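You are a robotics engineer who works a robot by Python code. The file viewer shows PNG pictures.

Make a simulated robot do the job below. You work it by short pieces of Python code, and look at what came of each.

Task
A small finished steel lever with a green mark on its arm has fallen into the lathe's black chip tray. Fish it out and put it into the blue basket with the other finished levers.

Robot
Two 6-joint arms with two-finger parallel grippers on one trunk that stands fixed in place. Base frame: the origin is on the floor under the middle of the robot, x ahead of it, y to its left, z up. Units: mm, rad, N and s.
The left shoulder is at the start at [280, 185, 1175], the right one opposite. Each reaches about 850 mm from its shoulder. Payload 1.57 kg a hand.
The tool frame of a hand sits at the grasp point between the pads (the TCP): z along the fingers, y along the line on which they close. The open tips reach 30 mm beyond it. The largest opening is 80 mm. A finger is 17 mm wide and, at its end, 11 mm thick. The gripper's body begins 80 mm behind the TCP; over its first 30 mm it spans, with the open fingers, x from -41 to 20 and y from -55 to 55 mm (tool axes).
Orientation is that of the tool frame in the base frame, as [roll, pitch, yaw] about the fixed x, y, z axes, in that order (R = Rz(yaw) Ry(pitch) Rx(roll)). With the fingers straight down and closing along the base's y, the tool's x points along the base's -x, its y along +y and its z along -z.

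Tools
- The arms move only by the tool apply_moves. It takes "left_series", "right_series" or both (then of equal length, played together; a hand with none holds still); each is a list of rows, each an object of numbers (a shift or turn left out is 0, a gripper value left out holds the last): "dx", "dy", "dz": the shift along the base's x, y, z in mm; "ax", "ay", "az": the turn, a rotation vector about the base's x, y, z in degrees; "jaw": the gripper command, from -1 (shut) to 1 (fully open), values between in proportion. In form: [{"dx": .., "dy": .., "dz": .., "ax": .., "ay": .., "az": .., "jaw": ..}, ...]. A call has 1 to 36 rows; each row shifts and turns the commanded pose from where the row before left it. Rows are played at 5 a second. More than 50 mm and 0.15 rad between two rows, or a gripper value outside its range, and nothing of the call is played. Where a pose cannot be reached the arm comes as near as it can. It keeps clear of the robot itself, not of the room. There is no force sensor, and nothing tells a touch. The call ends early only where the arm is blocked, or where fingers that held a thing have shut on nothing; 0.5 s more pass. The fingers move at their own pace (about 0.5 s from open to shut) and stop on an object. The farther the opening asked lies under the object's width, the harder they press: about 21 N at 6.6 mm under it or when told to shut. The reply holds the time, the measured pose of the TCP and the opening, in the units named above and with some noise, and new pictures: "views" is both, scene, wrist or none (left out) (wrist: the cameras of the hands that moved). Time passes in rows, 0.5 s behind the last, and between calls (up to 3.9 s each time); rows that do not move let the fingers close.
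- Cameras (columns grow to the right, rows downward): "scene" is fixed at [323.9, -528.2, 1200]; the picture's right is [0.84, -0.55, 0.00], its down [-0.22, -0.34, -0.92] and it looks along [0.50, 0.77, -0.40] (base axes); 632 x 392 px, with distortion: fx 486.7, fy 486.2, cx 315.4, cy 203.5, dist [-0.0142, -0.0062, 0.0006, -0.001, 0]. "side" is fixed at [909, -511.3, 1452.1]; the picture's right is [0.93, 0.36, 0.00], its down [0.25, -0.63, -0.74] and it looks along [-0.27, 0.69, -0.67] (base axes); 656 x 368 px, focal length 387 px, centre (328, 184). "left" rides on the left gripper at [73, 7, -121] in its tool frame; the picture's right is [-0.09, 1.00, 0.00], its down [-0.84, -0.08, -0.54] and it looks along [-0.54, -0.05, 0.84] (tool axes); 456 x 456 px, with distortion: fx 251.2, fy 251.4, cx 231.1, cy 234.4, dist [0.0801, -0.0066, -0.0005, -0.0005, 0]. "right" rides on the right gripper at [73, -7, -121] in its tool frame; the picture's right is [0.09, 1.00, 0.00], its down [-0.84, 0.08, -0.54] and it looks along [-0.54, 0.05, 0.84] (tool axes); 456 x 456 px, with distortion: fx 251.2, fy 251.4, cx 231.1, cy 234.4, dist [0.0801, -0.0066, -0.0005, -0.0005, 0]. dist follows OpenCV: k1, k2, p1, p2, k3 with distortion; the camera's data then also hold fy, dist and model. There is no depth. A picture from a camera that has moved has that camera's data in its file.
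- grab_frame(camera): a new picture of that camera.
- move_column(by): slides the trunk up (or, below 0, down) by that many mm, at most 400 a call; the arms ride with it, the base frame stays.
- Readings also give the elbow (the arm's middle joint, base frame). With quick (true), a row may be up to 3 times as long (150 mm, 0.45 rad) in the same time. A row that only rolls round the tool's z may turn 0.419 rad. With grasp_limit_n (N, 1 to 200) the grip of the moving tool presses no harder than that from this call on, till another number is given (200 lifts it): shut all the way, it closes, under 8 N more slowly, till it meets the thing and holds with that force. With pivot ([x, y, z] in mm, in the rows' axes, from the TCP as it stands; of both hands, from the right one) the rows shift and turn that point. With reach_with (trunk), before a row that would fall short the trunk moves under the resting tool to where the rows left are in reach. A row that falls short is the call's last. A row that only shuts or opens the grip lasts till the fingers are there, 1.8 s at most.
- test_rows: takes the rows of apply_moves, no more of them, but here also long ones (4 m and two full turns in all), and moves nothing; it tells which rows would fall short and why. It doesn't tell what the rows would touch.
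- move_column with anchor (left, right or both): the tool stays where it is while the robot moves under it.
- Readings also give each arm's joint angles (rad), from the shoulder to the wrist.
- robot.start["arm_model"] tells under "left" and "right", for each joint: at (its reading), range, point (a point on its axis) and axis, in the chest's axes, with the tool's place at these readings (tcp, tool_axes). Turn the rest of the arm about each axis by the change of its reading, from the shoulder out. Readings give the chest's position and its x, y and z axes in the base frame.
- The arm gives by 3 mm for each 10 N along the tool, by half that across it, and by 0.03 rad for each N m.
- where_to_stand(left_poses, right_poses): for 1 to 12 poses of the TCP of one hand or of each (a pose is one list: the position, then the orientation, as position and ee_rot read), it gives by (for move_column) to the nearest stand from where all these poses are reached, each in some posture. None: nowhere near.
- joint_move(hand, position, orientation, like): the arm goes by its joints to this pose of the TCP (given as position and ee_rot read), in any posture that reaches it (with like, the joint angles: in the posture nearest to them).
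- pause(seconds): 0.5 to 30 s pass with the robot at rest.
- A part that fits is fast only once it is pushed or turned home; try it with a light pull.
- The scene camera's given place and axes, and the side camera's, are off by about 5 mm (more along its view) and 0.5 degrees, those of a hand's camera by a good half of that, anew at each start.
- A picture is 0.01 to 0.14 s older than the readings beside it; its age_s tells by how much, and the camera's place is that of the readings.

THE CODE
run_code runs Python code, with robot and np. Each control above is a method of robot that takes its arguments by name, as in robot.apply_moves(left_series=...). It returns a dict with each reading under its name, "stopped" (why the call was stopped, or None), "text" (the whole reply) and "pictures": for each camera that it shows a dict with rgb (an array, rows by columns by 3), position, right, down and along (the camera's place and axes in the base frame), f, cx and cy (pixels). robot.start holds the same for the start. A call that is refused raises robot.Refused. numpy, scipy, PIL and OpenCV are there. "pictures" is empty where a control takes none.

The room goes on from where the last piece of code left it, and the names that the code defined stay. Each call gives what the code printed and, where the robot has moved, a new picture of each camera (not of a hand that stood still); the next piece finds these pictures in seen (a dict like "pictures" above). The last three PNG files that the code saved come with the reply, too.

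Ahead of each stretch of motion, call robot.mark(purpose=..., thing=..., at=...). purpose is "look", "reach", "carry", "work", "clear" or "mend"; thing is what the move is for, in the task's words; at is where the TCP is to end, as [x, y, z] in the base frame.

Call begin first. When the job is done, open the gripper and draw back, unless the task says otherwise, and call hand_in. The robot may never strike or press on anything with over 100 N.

Request:
begin()

```text
The code runs in /workdir/runs/start0.
time_s: 0.0
left_position: [553.2, 253.9, 1119.6]
left_ee_rot: [-3.142, 0.0, -3.141]
left_gripper_width: 79.9
left_joint angles: [0.246, -0.002, 0.0, 2.264, 0.0, 0.88, -0.248]
left_elbow: [314.9, 191.6, 1503.4]
right_position: [591.6, -159.6, 1119.7]
right_ee_rot: [3.141, 0.0, -3.141]
right_gripper_width: 80.4
right_joint angles: [-0.08, 0.079, 0.0, 2.166, 0.0, 0.895, 0.08]
right_elbow: [338.3, -180.3, 1499.9]
trunk travel left (down, up): [-770.0, 220.0]
chest position: [280.2, 0.7, 1176.1]
chest axes: [[1.0, -0.0002, -0.0001], [0.0002, 1.0, 0.0], [0.0001, 0.0, 1.0]]
at 0 s; pictures: scene, right, left, side
```

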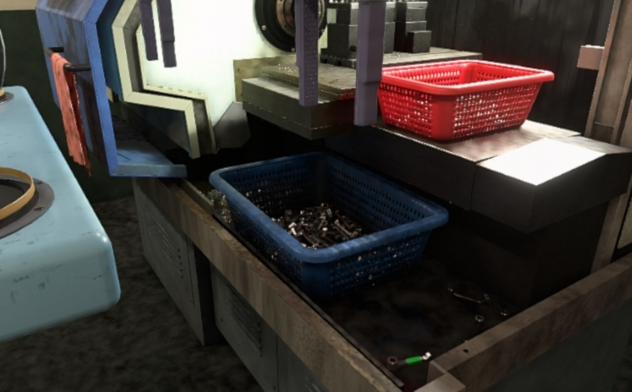

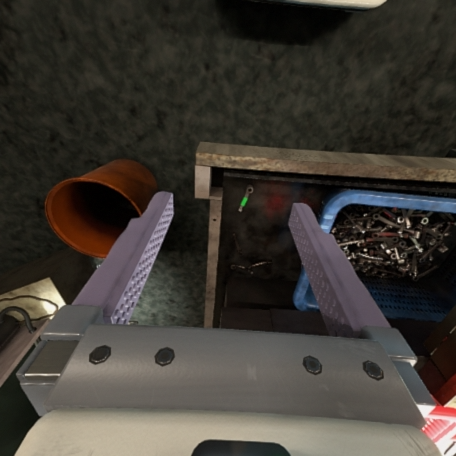

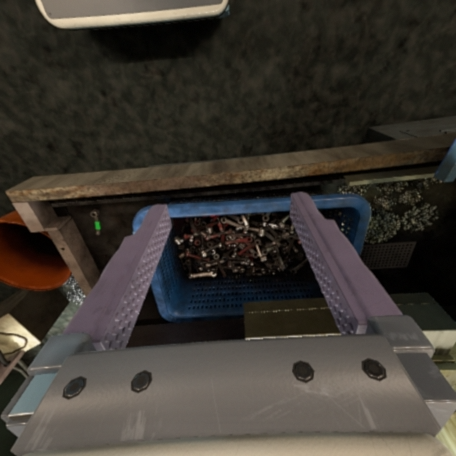

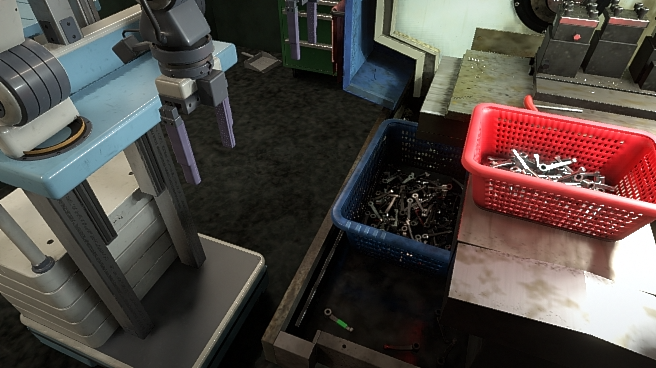

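```python
from PIL import Image
import cv2, json
P=robot.start['pictures']
for k,v in P.items():
    print(k,{a:(b if a!='rgb' else b.shape) for a,b in v.items()})
print(robot.start.keys())
print(robot.start['arm_model'])
def crop(p,box,s,name,gain=1.0,gam=1.0):
    a=p['rgb'][box[1]:box[3],box[0]:box[2]].astype(float)/255
    a=np.clip(a*gain,0,1)**gam
    im=Image.fromarray((a*255).astype(np.uint8)).resize(((box[2]-box[0])*s,(box[3]-box[1])*s),Image.BICUBIC)
    im.save(name)
crop(P['scene'],(350,260,550,392),5,'a.png',1,0.6)
crop(P['side'],(260,260,460,368),5,'b.png',1,0.6)
crop(P['right'],(185,135,345,295),6,'c.png',1,0.6)
```

```text
scene {'position': array([ 323.9, -528.2, 1200. ]), 'right': array([ 0.8378, -0.546 ,  0.    ]), 'down': array([-0.2197, -0.3372, -0.9154]), 'along': array([ 0.4998,  0.767 , -0.4025]), 'f': 486.7, 'cx': 315.4, 'cy': 203.5, 'fy': 486.2, 'dist': array([-0.0142, -0.0062,  0.0006, -0.001 ,  0.    ]), 'model': 'radial', 'age_s': 0.07, 'rgb': (392, 632, 3)}
right {'position': array([ 517.5, -165.6, 1241.3]), 'right': array([-0.0923,  0.9958,  0.002 ]), 'down': array([0.8368, 0.0765, 0.542 ]), 'along': array([ 0.5396,  0.0517, -0.8404]), 'f': 251.2, 'cx': 231.1, 'cy': 234.4, 'fy': 251.4, 'dist': array([ 0.0801, -0.0066, -0.0005, -0.0005,  0.    ]), 'model': 'radial', 'age_s': 0.047, 'rgb': (456, 456, 3)}
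left {'position': array([ 481.5,  260.3, 1242.6]), 'right': array([0.0916, 0.9958, 0.0011]), 'down': array([ 0.838 , -0.0777,  0.5401]), 'along': array([ 0.5379, -0.0485, -0.8416]), 'f': 251.2, 'cx': 231.1, 'cy': 234.4, 'fy': 251.4, 'dist': array([ 0.0801, -0.0066, -0.0005, -0.0005,  0.    ]), 'model': 'radial', 'age_s': 0.049, 'rgb': (456, 456, 3)}
side {'position': array([ 909. , -511.3, 1452.1]), 'right': array([0.9313, 0.3643, 0.    ]), 'down': array([ 0.2457, -0.6281, -0.7383]), 'along': array([-0.269 ,  0.6876, -0.6744]), 'f': 386.9, 'cx': 328.0, 'cy': 184.0, 'age_s': 0.113, 'rgb': (368, 656, 3)}
dict_keys(['stopped', 'text', 'time_s', 'left_position', 'left_ee_rot', 'left_gripper_width', 'left_joint angles', 'left_elbow', 'right_position', 'right_ee_rot', 'right_gripper_width', 'right_joint angles', 'right_elbow', 'trunk travel left (down, up)', 'chest position', 'chest axes', 'pictures', 'arm_model'])
{'left': {'at': [0.24679, -0.00122, 0.0, 2.26317, -0.00017, 0.87965, -0.24696], 'range': [[-1.95477, 1.95477], [-0.31416, 2.70526], [0.0, 0.0], [0.03491, 2.56563], [-2.86234, 2.86234], [-2.00713, 2.00713], [-3.00197, 3.00197]], 'point': [[-0.1, 185.0, -99.9], [-0.1, 185.0, 0.1], [-0.2, 185.0, 98.7], [33.9, 193.6, 328.8], [125.5, 216.6, 296.7], [273.6, 254.0, 170.4], [273.6, 254.0, 100.4]], 'axis': [[-0.0001, 0.0, 1.0], [-0.2444, 0.9697, 0.0], [0.0, 0.0, 0.0], [-0.2444, 0.9697, 0.0], [-0.7472, -0.1883, 0.6374], [-0.2443, 0.9697, 0.0001], [0.0, -0.0001, 1.0]], 'slides': [False, False, False, False, False, False, False], 'tcp': [273.6, 254.0, -54.6], 'tool_axes': [[-1.0, 0.0002, 0.0], [0.0002, 1.0, 0.0001], [0.0, 0.0001, -1.0]]}, 'right': {'at': [-0.07941, 0.07924, 0.0, 2.16648, 0.0, 0.8957, 0.07959], 'range': [[-1.95477, 1.95477], [-0.31416, 2.70526], [0.0, 0.0], [0.03491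, 2.56563], [-2.86234, 2.86234], [-2.00713, 2.00713], [-3.00197, 3.00197]], 'point': [[-0.1, -185.0, -99.9], [-0.1, -185.0, 0.1], [7.7, -184.4, 98.4], [61.1, -180.1, 324.9], [155.8, -172.6, 294.3], [310.0, -160.3, 170.5], [310.0, -160.3, 100.5]], 'axis': [[0.0001, 0.0, -1.0], [-0.0794, 0.9968, 0.0], [0.0, 0.0, 0.0], [-0.0794, 0.9968, 0.0], [0.7783, 0.062, -0.6248], [-0.0794, 0.9968, 0.0], [0.0002, 0.0, -1.0]], 'slides': [False, False, False, False, False, False, False], 'tcp': [310.0, -160.3, -54.5], 'tool_axes': [[-1.0, 0.0001, -0.0002], [0.0001, 1.0, 0.0], [0.0002, 0.0, -1.0]]}}
at 0 s; pictures: a.png, b.png, c.png
```

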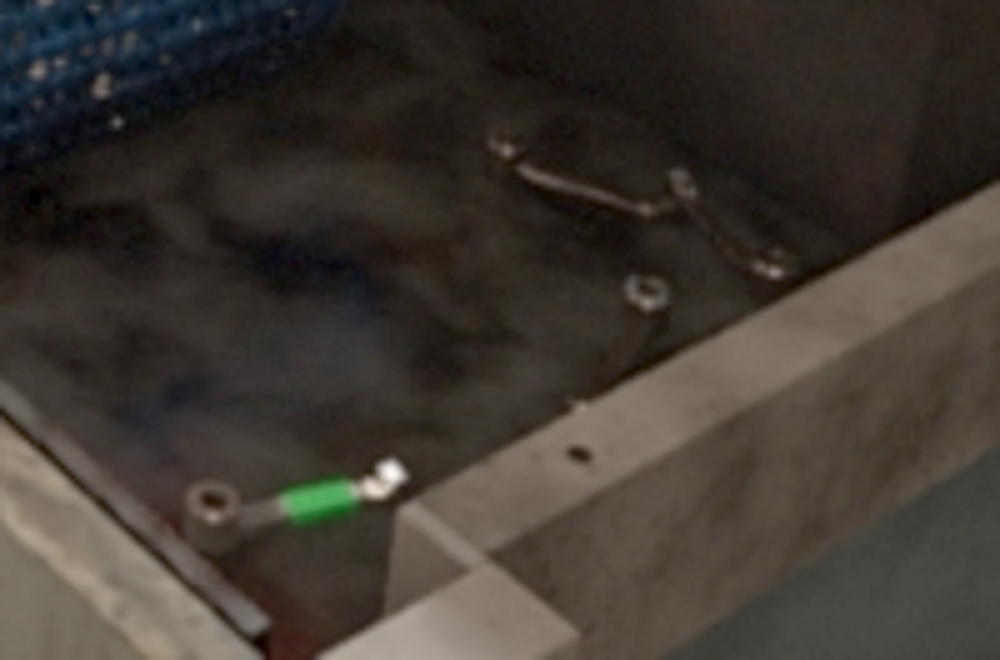

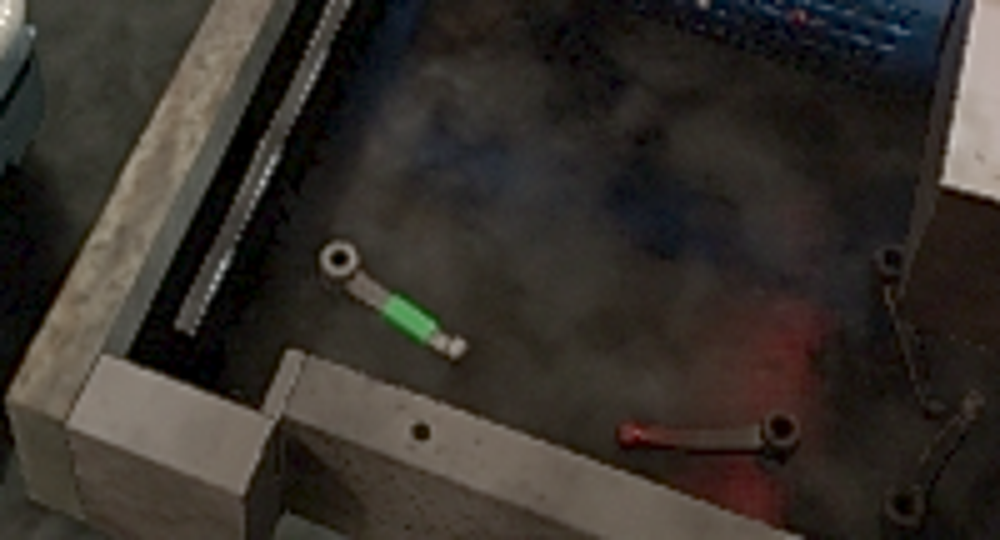

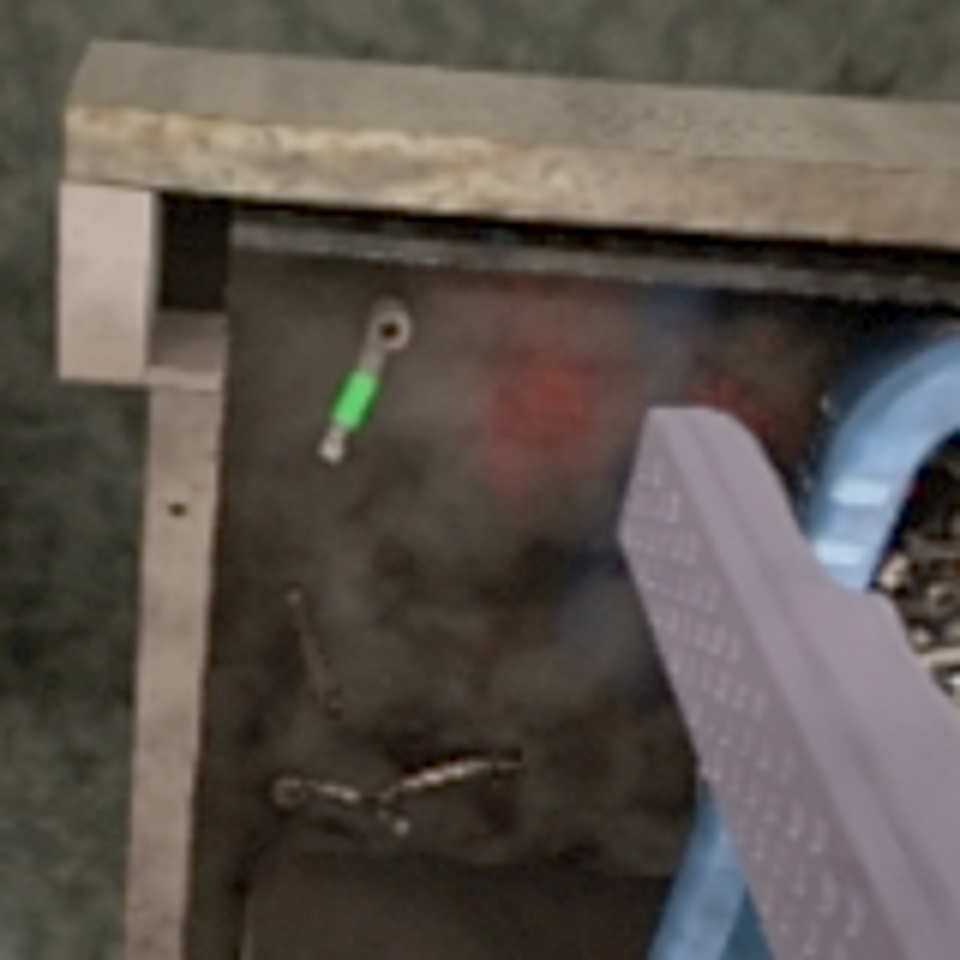

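```python
def ray(p,u,v):
    K=np.array([[p['f'],0,p['cx']],[0,p.get('fy',p['f']),p['cy']],[0,0,1]])
    d=np.array(p.get('dist',np.zeros(5)),float)
    x,y=cv2.undistortPoints(np.array([[[u,v]]],float),K,d)[0,0]
    r=x*np.array(p['right'])+y*np.array(p['down'])+np.array(p['along'])
    return np.array(p['position'],float), r/np.linalg.norm(r)
def proj(p,X):
    X=np.atleast_2d(np.array(X,float))-p['position']
    c=np.stack([X@p['right'],X@p['down'],X@p['along']],1)
    K=np.array([[p['f'],0,p['cx']],[0,p.get('fy',p['f']),p['cy']],[0,0,1]])
    return cv2.projectPoints(c,np.zeros(3),np.zeros(3),K,np.array(p.get('dist',np.zeros(5)),float))[0][:,0]
def tri(obs):
    A=np.zeros((3,3));b=np.zeros(3);R=[]
    for p,u,v in obs:
        o,r=ray(p,u,v);M=np.eye(3)-np.outer(r,r);A+=M;b+=M@o;R.append((o,M))
    X=np.linalg.solve(A,b)
    return X.round(1),[round(float(np.linalg.norm(M@(X-o))),1) for o,M in R]
def onz(p,u,v,z):
    o,r=ray(p,u,v);return (o+r*(z-o[2])/r[2]).round(1)
sc=lambda x,y:(P['scene'],350+x/5-.5,260+y/5-.5)
sd=lambda x,y:(P['side'],260+x/5-.5,260+y/5-.5)
rt=lambda x,y:(P['right'],185+x/6-.5,135+y/6-.5)
def green(p):
    a=p['rgb'].astype(int);m=(a[...,1]>a[...,0]+45)&(a[...,1]>a[...,2]+35)&(a[...,1]>90)
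    n,l,s,c=cv2.connectedComponentsWithStats(m.astype(np.uint8))
    return [(c[i].round(1),s[i,4]) for i in range(1,n) if s[i,4]>8]
for k in P: print(k,green(P[k]))
print('hub',tri([sc(211,502),sd(339,258),rt(389,329)]))
print('green',tri([sc(319,502),sd(410,318),rt(355,400),(P['left'],97.5,226)]))
print('ball',tri([sc(390,473),sd(456,347),rt(332,451)]))
print('hole in wall',tri([sc(579,454),sd(421,432),rt(177,509)]))
print('wall corner',tri([sc(403,507),sd(289,351),rt(222,387)]))
print('other hub',tri([sc(647,292),sd(781,428),rt(334,704)]))
print('block corner',tri([sc(577,636),sd(245,495),rt(61,378)]))
crop(P['scene'],(190,130,480,392),4,'a.png',1,0.6)
crop(P['side'],(240,100,500,368),4,'b.png',1,0.6)
crop(P['left'],(0,150,400,350),3,'c.png',1,0.6)
```

```text
scene [(array([413.1, 359.3]), np.int32(54))]
right [(array([243.6, 201.2]), np.int32(37))]
left [(array([ 97.2, 225.2]), np.int32(42))]
side [(array([341.5, 323. ]), np.int32(32))]
hub (array([747.6, -99.6, 674. ]), [3.0, 3.4, 1.9])
green (array([ 784.6, -111.7,  669. ]), [4.8, 3.9, 3.4, 5.7])
ball (array([ 807.9, -116.2,  667.9]), [2.9, 4.0, 1.4])
hole in wall (array([ 813.5, -179.4,  718.6]), [2.2, 3.7, 1.7])
wall corner (array([ 755.4, -166.9,  719.8]), [2.0, 5.3, 4.9])
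other hub (array([ 943.8, -101.4,  670.1]), [4.2, 4.3, 3.5])
block corner (array([ 760.3, -226.1,  717. ]), [1.9, 3.6, 2.8])
at 0 s; pictures: a.png, b.png, c.png
```

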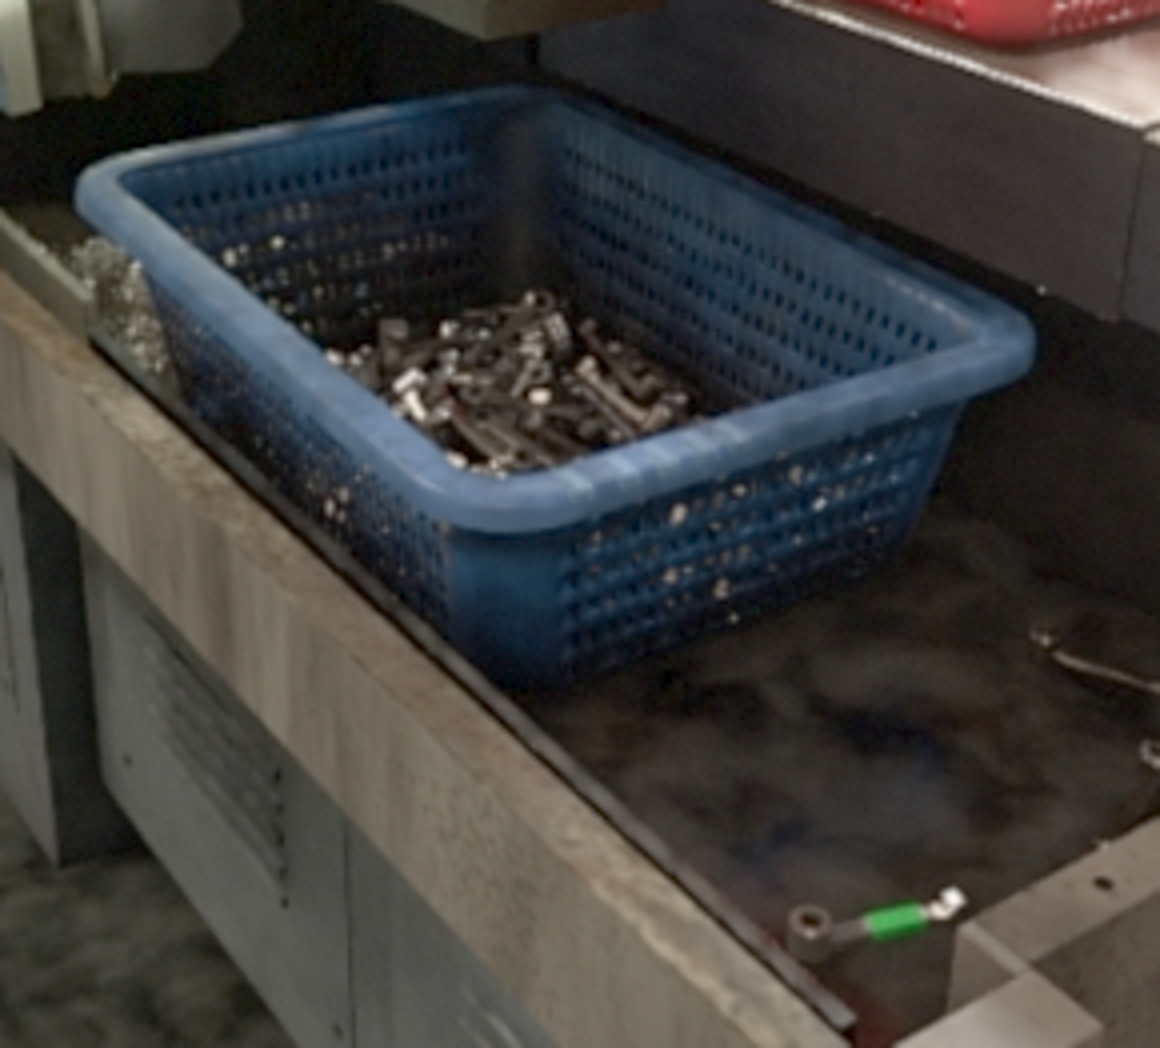

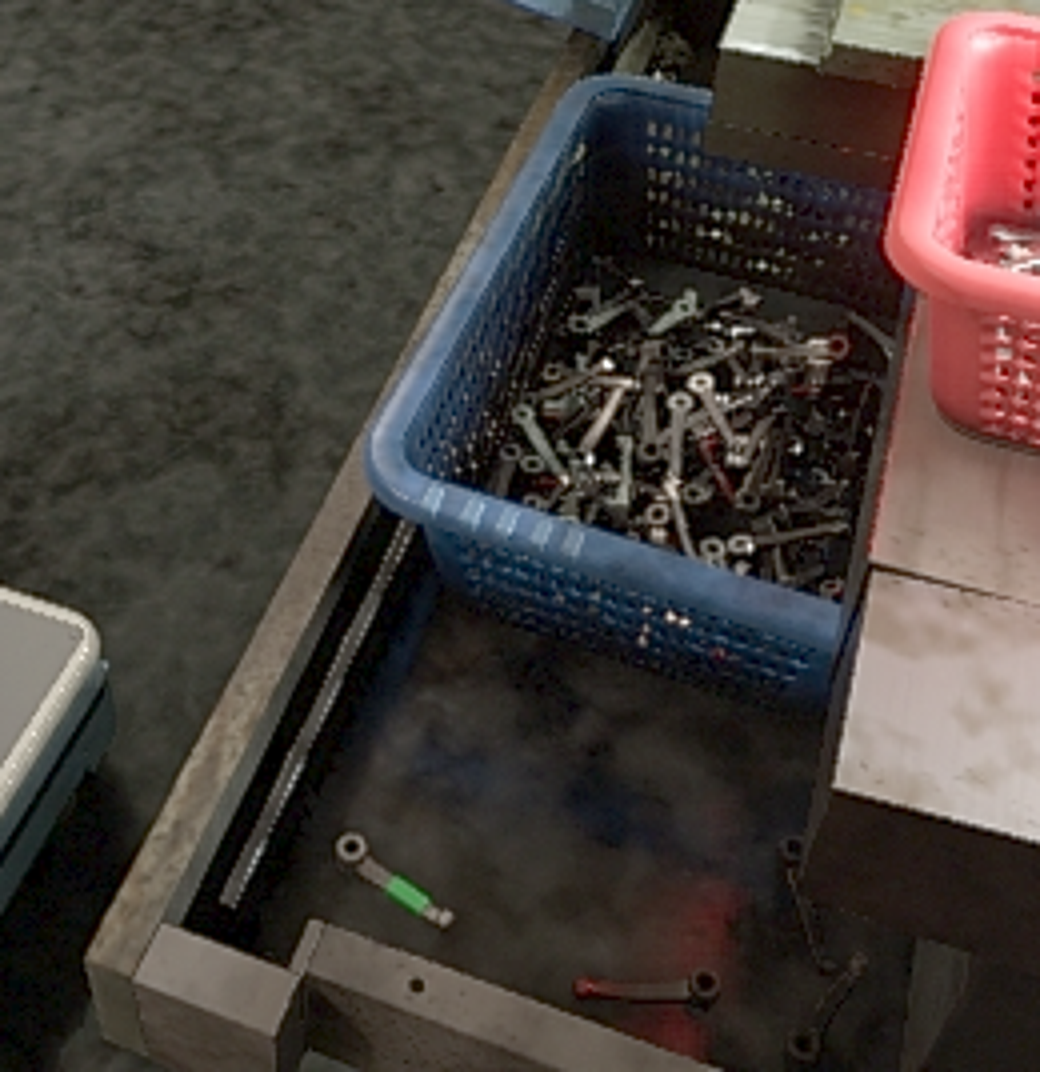

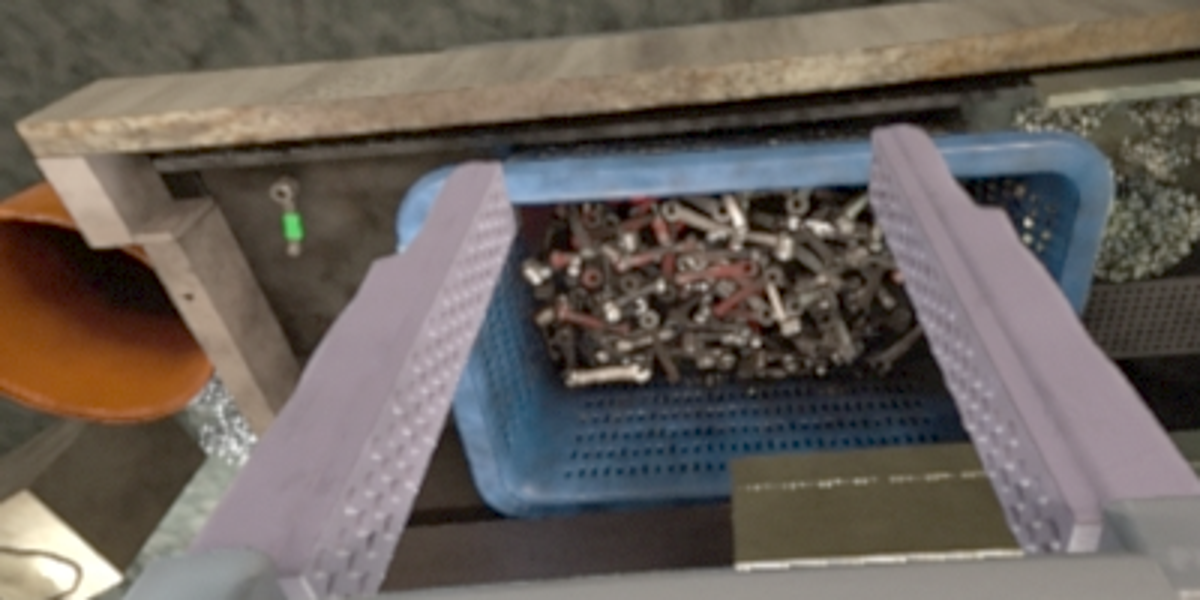

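```python
sc2=lambda x,y:(P['scene'],190+x/4-.5,130+y/4-.5)
sd2=lambda x,y:(P['side'],240+x/4-.5,100+y/4-.5)
lf2=lambda x,y:(P['left'],x/3-.5,150+y/3-.5)
print('hub',tri([sc(211,502),sd(339,258),rt(389,329),lf2(284,191)]))
print('hole',tri([sc(579,454),sd(421,432),rt(177,509),lf2(189,297)]))
print('rail end',tri([sc(262,630),sd(184,330),rt(232,236),lf2(156,165)]))
print('front wall corner outer',tri([sd(7,398),rt(68,106),lf2(18,125)]))
print('front wall inner',onz(*sd(110,345),720),onz(*rt(160,190),720),onz(*rt(900,245),720))
print('bed corner',tri([(P['scene'],477,164),(P['side'],457,241)]), tri([(P['scene'],536,185),(P['side'],448.5,296)]))
print('slide corner',tri([(P['scene'],243,80),(P['side'],420,111)]))
for z in (780,790,800,810):
    print(z,'near corner',onz(*sc2(470,495),z),onz(*sd2(390,480),z),'far left',onz(*sc2(100,180),z),onz(*sd2(590,88),z),onz(*lf2(1090,155),z),'far right',onz(*sc2(1010,330),z),onz(*lf2(505,500),z))
for z in (880,900,920,940): print(z,onz(*lf2(735,568),z),onz(P['scene'],312,111,z))
crop(P['scene'],(200,0,632,260),3,'a.png',1,0.6)
crop(P['side'],(0,0,300,220),4,'b.png',1,0.7)
```

```text
hub (array([ 747.1, -101.6,  677.8]), [3.9, 3.6, 2.3, 2.6])
hole (array([ 812.5, -181.5,  723.4]), [3.1, 3.9, 3.8, 4.1])
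rail end (array([ 705.3, -168. ,  703.6]), [4.1, 3.8, 3.8, 3.4])
front wall corner outer (array([ 660.6, -227.6,  724.5]), [4.1, 5.3, 2.4])
front wall inner [ 686.2 -196.   720. ] [ 687.2 -190.6  720. ] [684.5  70.6 720. ]
bed corner (array([959.8, -39.9, 937.9]), [0.8, 0.8]) (array([ 962.2, -148.9,  935.6]), [1.9, 1.9])
slide corner (array([784.3, 370. , 985.5]), [63.3, 63.3])
780 near corner [715.7  99.8 780. ] [705.4  66.9 780. ] far left [733.5 558.9 780. ] [707.2 511.3 780. ] [723.6 500.5 780. ] far right [1040.8   92.9  780. ] [1024.3   38.2  780. ]
790 near corner [706.4  84.9 790. ] [708.5  58.3 790. ] far left [723.7 533.  790. ] [710.2 496.1 790. ] [718.3 495.3 790. ] far right [1023.7   78.1  790. ] [1012.6   43.   790. ]
800 near corner [697.1  69.9 800. ] [711.5  49.7 800. ] far left [714.  507.1 800. ] [713.2 480.8 800. ] [713.1 490.1 800. ] far right [1006.6   63.3  800. ] [1000.8   47.8  800. ]
810 near corner [687.7  55.  810. ] [714.5  41.1 810. ] far left [704.2 481.2 810. ] [716.2 465.6 810. ] [707.9 484.9 810. ] far right [989.5  48.5 810. ] [989.1  52.6 810. ]
880 [999.9 244.  880. ] [1075.3  642.7  880. ]
900 [971.3 244.9 900. ] [1028.3  569.5  900. ]
920 [942.7 245.8 920. ] [981.3 496.4 920. ]
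940 [914.1 246.7 940. ] [934.4 423.2 940. ]
at 0 s; pictures: a.png, b.png
```

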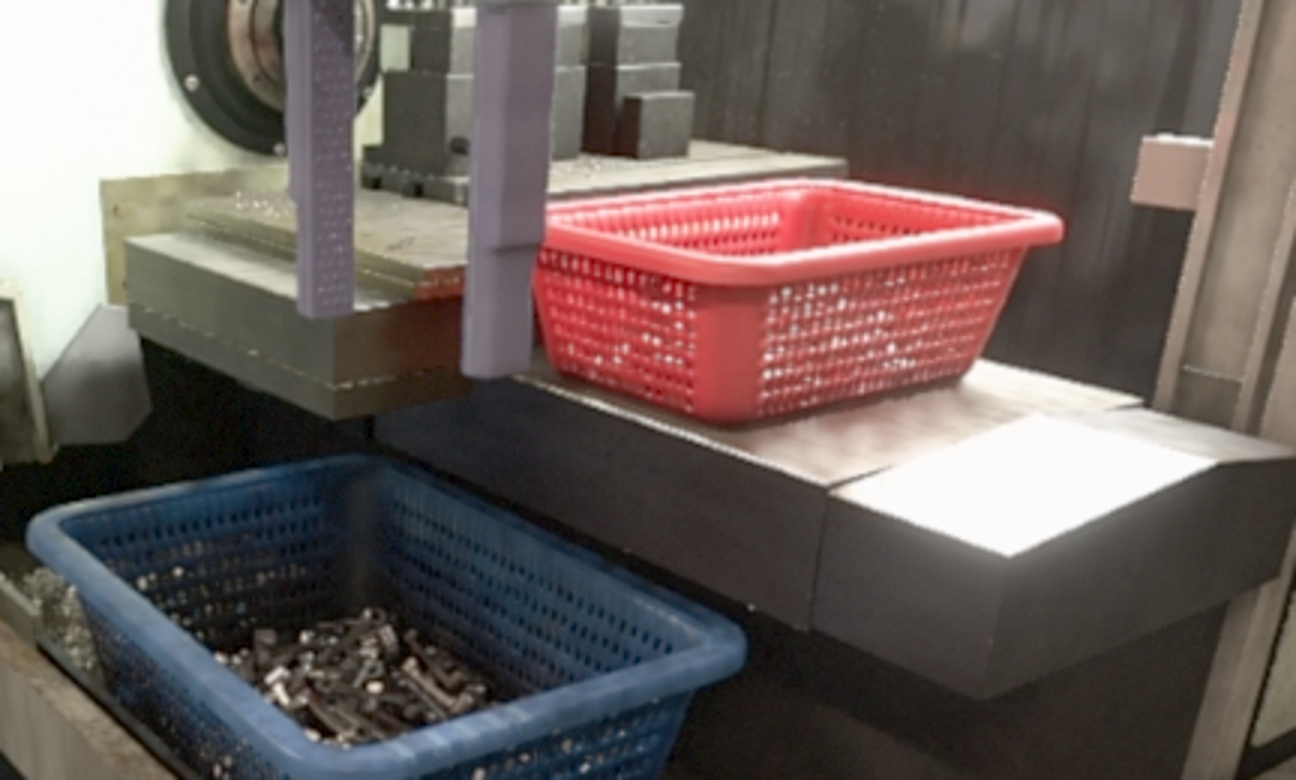

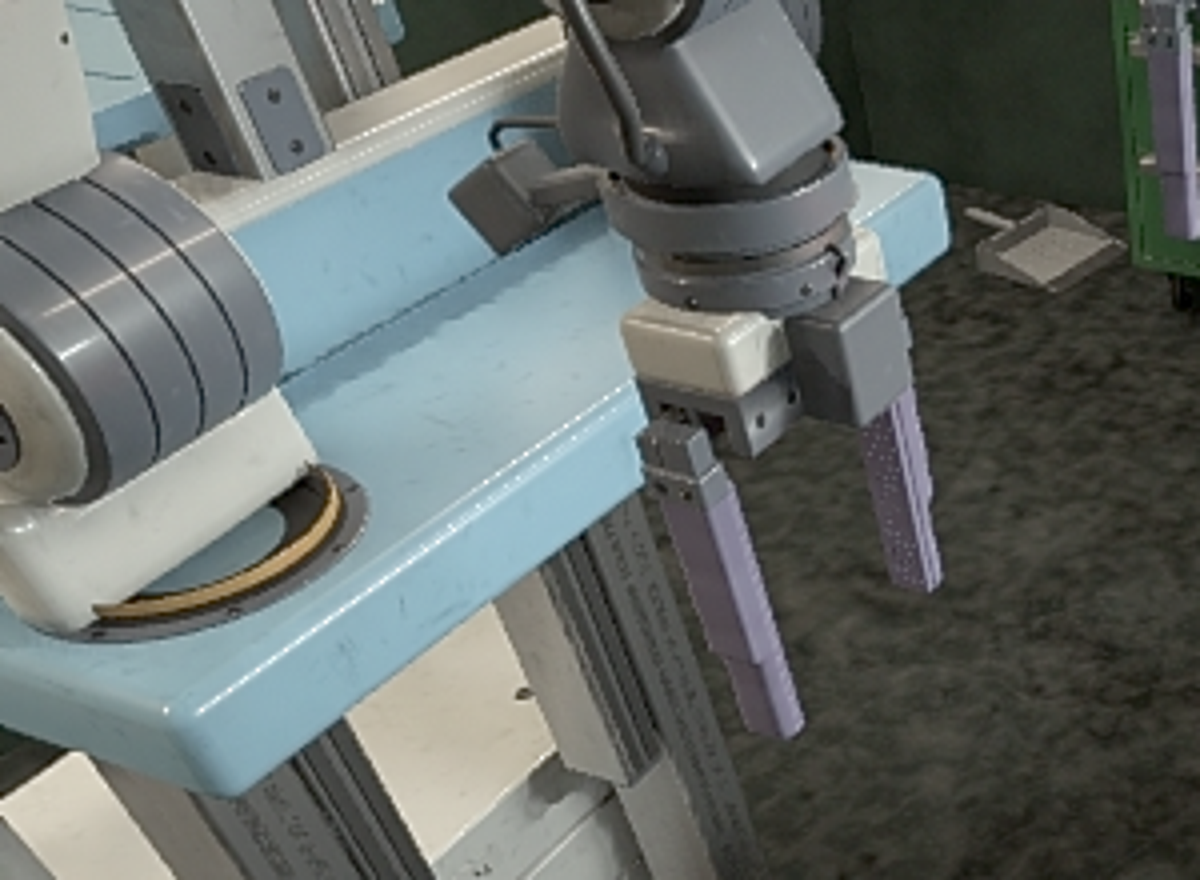

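```python
from scipy.spatial.transform import Rotation as Ro
R0=Ro.from_euler('xyz',[np.pi,0,np.pi])
def pose(p,rv): return list(map(float,p))+list(map(float,(Ro.from_rotvec(np.radians(rv))*R0).as_euler('xyz')))
for k,f in (('sc',(sc(211,502),sc(319,502),sc(390,473))),('sd',(sd(339,258),sd(410,318),sd(456,347))),('rt',(rt(389,329),rt(355,400),rt(332,451)))):
    a=onz(*f[0],678);g=onz(*f[1],669);b=onz(*f[2],672);print(k,a,g,b,np.degrees(np.arctan2(*(b-a)[1::-1])))
print('slide',tri([lf2(735,568),(P['scene'],200+333/3,318/3)]),tri([lf2(731,460),(P['scene'],200+333/3,420/3)]))
print(robot.where_to_stand(right_poses=[pose([775,-109,690],[0,0,-15])])['text'])
print(robot.test_rows(right_series=[dict(dx=183,dy=50,dz=-330,az=-15),dict(dz=-100),dict(dz=190),dict(dy=240),dict(dz=-110)])['text'])
for tilt in (10,15,20,25):
    ax=np.array([np.sin(np.radians(35)),-np.cos(np.radians(35)),0])*tilt
    print(tilt,robot.test_rows(right_series=[dict(dx=183,dy=50,dz=-330,az=-15),dict(dz=-100),dict(dz=190),dict(dx=30,dy=280,ax=ax[0],ay=ax[1]),dict(dz=-120)])['text'])
```

```text
sc [743.6 -99.7 678. ] [ 779.1 -110.9  669. ] [ 804.6 -115.9  672. ] -14.872940183221354
sd [ 748.6 -105.6  678. ] [ 785.5 -115.9  669. ] [ 808.6 -122.7  672. ] -15.907551930525852
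rt [748.  -99.4 678. ] [ 784.  -108.3  669. ] [ 806.8 -115.4  672. ] -15.222133226268433
slide (array([823.1, 250. , 999.7]), [3.2, 3.2]) (array([822.8, 250.9, 931.3]), [2.0, 2.0])
by: -200.0
every row is in reach
10 every row is in reach
15 every row is in reach
20 every row is in reach
25 every row is in reach
at 0 s; pictures: scene, side
```

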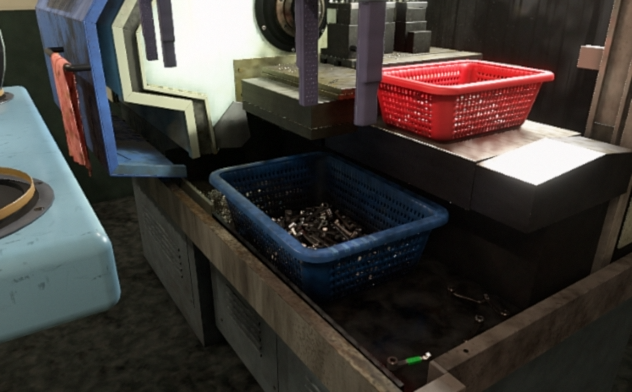

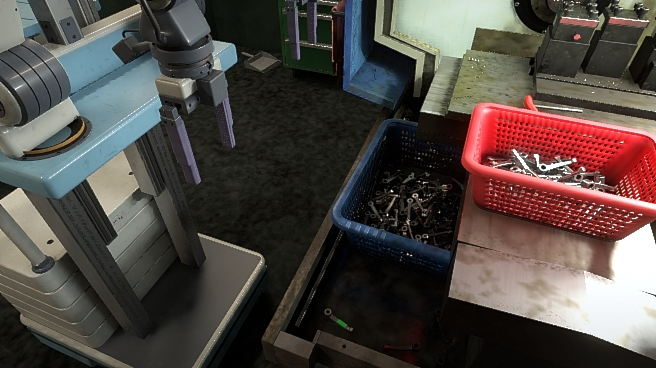

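```python
for z in (1000,900,800,750,720,690):
    print(z,robot.where_to_stand(right_poses=[pose([775,-109,z],[0,0,-15])])['text'])
ax=np.array([np.sin(np.radians(35)),-np.cos(np.radians(35)),0])*12
print(robot.where_to_stand(right_poses=[pose([775,-109,690],[0,0,-15]),pose([810,175,750],[ax[0],ax[1],-15])])['text'])
for dz in (-100,-130,-160,-200,-240):
    print(dz,robot.test_rows(right_series=[dict(dx=183,dy=50,dz=-330,az=-15),dict(dz=dz)])['text'])
```

```text
1000 by: 0.0
900 by: 0.0
800 by: -100.0
750 by: -200.0
720 by: -200.0
690 by: -200.0
by: None
-100 every row is in reach
-130 every row is in reach
-160 every row is in reach
-200 every row is in reach
-240 right hand would fall short: row 2 (row 2: the arm is stretched; short by 23.0 mm and 0.0 rad; the last pose is in reach with the trunk moved by -150.0 mm; with reach_with the robot looks for a place from which the rows are in reach)
at 0 s; pictures: scene, side
```

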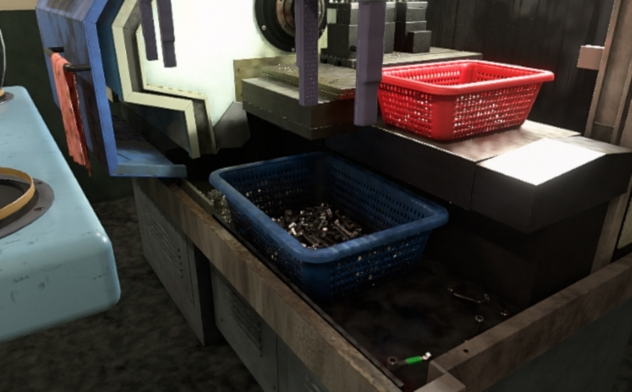

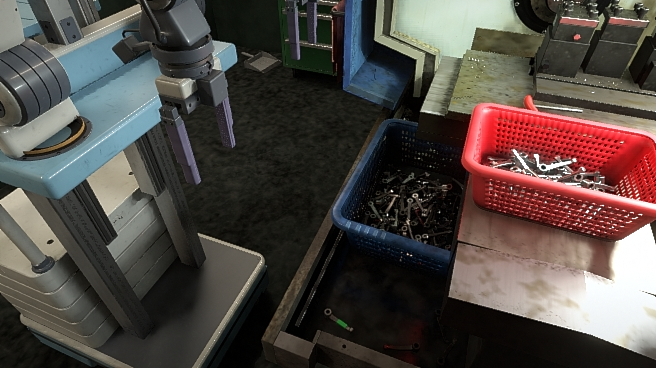

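```python
def ortho(p,z,x0,x1,y0,y1,s):
    xs=np.arange(x0,x1,1/s);ys=np.arange(y0,y1,1/s)
    X,Y=np.meshgrid(xs,ys,indexing='ij')
    uv=proj(p,np.stack([X.ravel(),Y.ravel(),np.full(X.size,z)],1)).reshape(*X.shape,2).astype(np.float32)
    return cv2.remap(p['rgb'],uv[...,0],uv[...,1],cv2.INTER_CUBIC)
def avg(cam,n=5):
    fs=[robot.grab_frame(camera=cam)['pictures'][cam] for _ in range(n)]
    q=dict(fs[0]);q['rgb']=np.mean([f['rgb'] for f in fs],0).astype(np.uint8)
    for k in('position','right','down','along'): q[k]=np.mean([f[k] for f in fs],0)
    return q
ims=[ortho(P[k],700,720,990,60,460,2) for k in ('left','right','side','scene')]
im=np.vstack([np.hstack(ims[:2]),np.hstack(ims[2:])])
Image.fromarray(((im/255)**0.6*255).astype(np.uint8)).save('a.png')
```

```text
at 0 s; pictures: a.png
```

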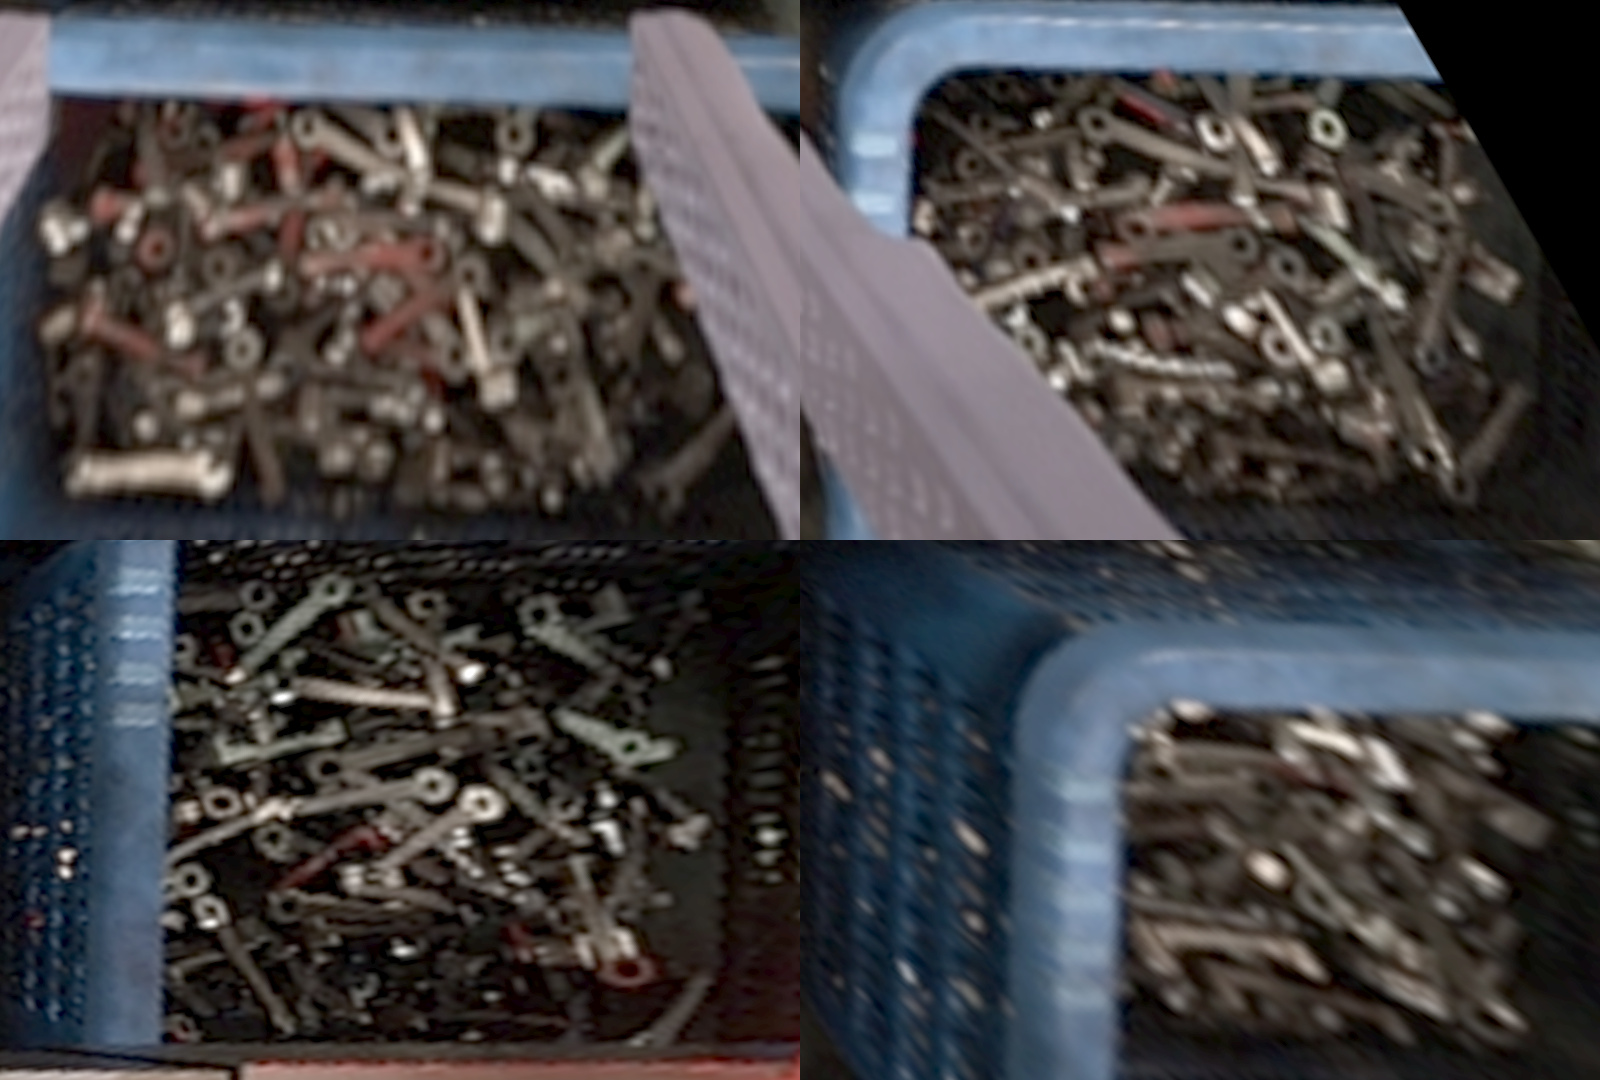

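```python
def show(r):
    print({k:r[k] for k in ('stopped','time_s','right_position','right_ee_rot','right_gripper_width','right_joint angles','chest position') if k in r})
def Rof(r): return Ro.from_euler('xyz',r['right_ee_rot'])
def ease(n):
    t=np.linspace(0,1,n+1);return np.diff(3*t**2-2*t**3)
def line(d,rv=(0,0,0),n=8,jaw=None):
    rows=[];w=ease(n);c=np.cumsum(w)
    for i,f in enumerate(w):
        row=dict(zip(('dx','dy','dz','ax','ay','az'),map(float,np.r_[d,rv]*f)))
        if jaw is not None: row['jaw']=float(jaw[0]+(jaw[1]-jaw[0])*c[i])
        rows.append(row)
    return rows
robot.mark(purpose='reach',thing='steel lever with the green mark',at=[777,-108,692])
r=robot.move_column(by=-200);show(r)
M1=avg('right',4)
d=np.array([777,-108,765])-np.array(r['right_position'])
r=robot.apply_moves(right_series=line(d,(0,0,-15.3),9,(1,-0.1)),views='both');show(r)
H=avg('right',5)
crop(H,(130,90,330,290),5,'a.png',1,0.7)
```

```text
{'stopped': None, 'time_s': 2.8, 'right_position': [590.8, -160.7, 920.7], 'right_ee_rot': [3.141, 0.001, -3.141], 'right_gripper_width': 80.4, 'right_joint angles': [-0.079, 0.079, 0.0, 2.164, 0.0, 0.899, 0.08], 'chest position': [279.7, -0.6, 975.6]}
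{'stopped': None, 'time_s': 5.3, 'right_position': [776.7, -106.8, 763.7], 'right_ee_rot': [-3.141, 0.0, 2.871], 'right_gripper_width': 35.2, 'right_joint angles': [-0.155, 0.845, 0.0, 1.496, -0.002, 0.805, 0.428], 'chest position': [279.7, -0.6, 975.7]}
at 5 s; pictures: scene, right, left, side, a.png
```

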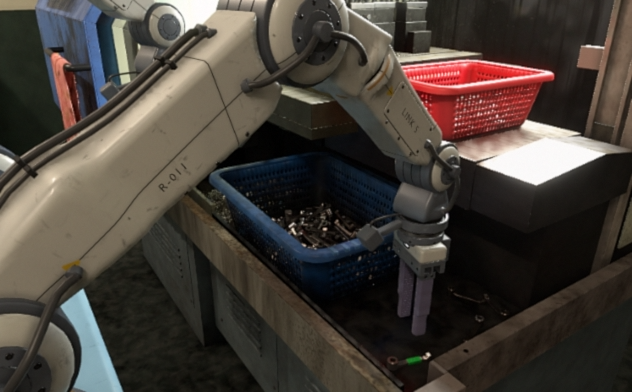

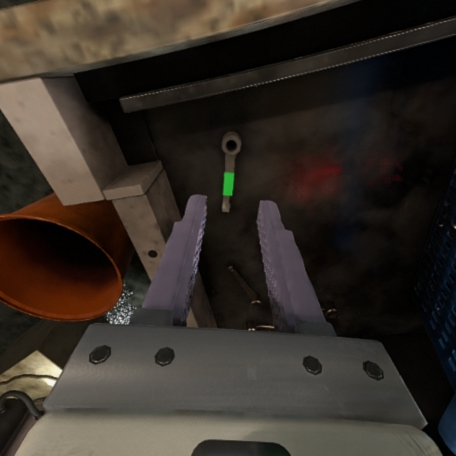

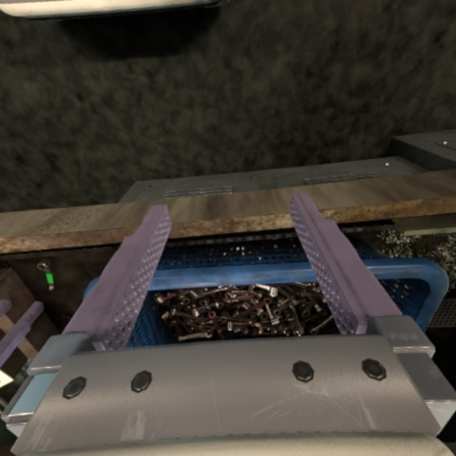

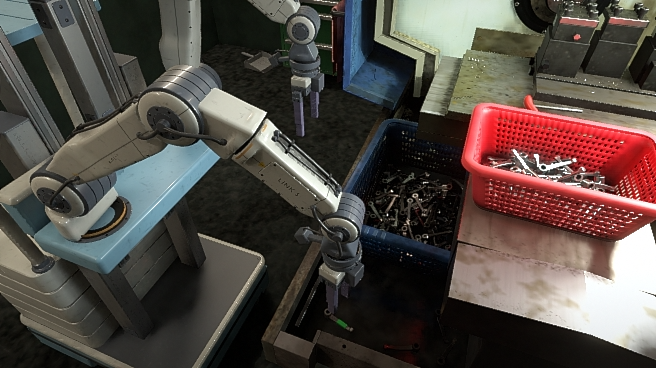

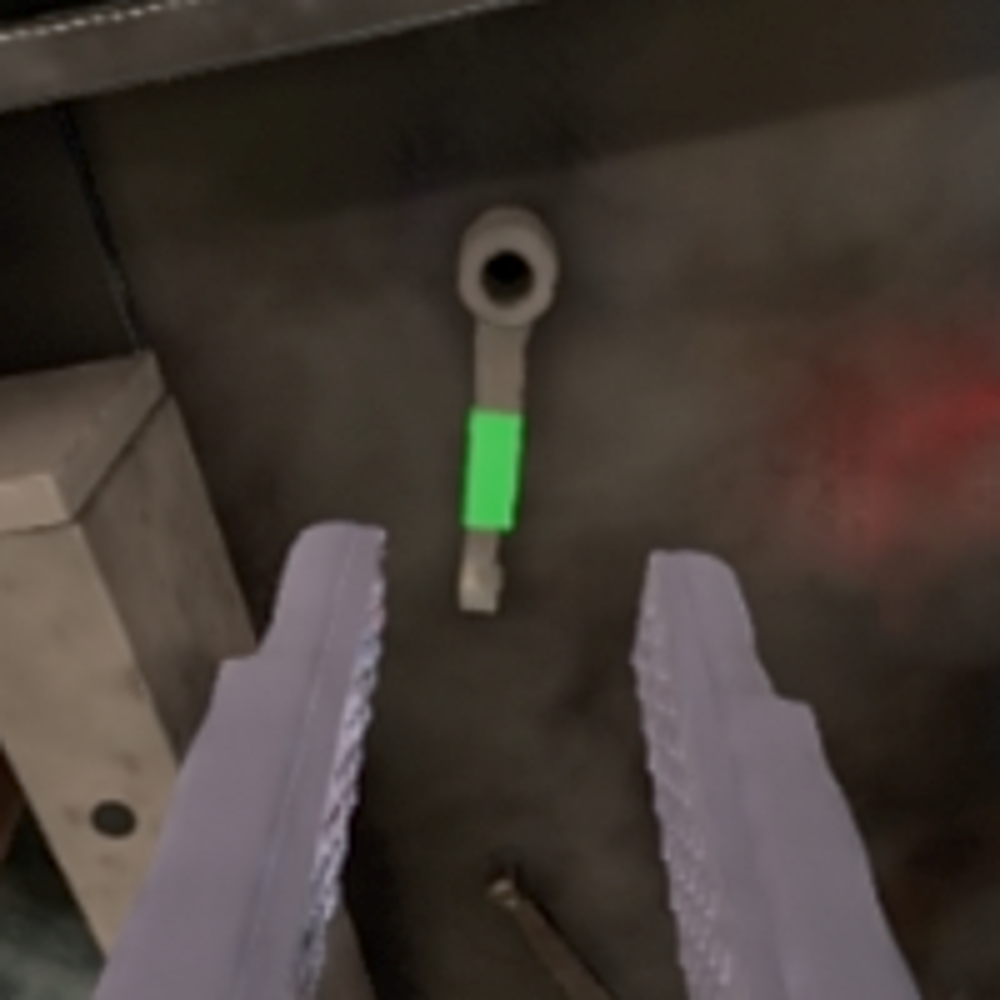

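```python
S=avg('scene',8);D=avg('side',8);L1=avg('left',6)
crop(S,(375,300,455,380),12,'a.png',1,0.55)
crop(D,(305,280,375,350),14,'b.png',1,0.55)
print(proj(M1,[[747,-100,676],[812,-180,720]]))
crop(M1,(190,210,290,310),10,'c.png',1,0.6)
rs=[robot.grab_frame(camera='right') for _ in range(6)]
print(rs[0].keys())
for q in rs: show(q)
```

```text
[[257.36421686 232.81652495]
 [207.6057206  275.01096943]]
dict_keys(['stopped', 'text', 'taken', 'pictures'])
{'stopped': None}
{'stopped': None}
{'stopped': None}
{'stopped': None}
{'stopped': None}
{'stopped': None}
at 5 s; pictures: a.png, b.png, c.png
```

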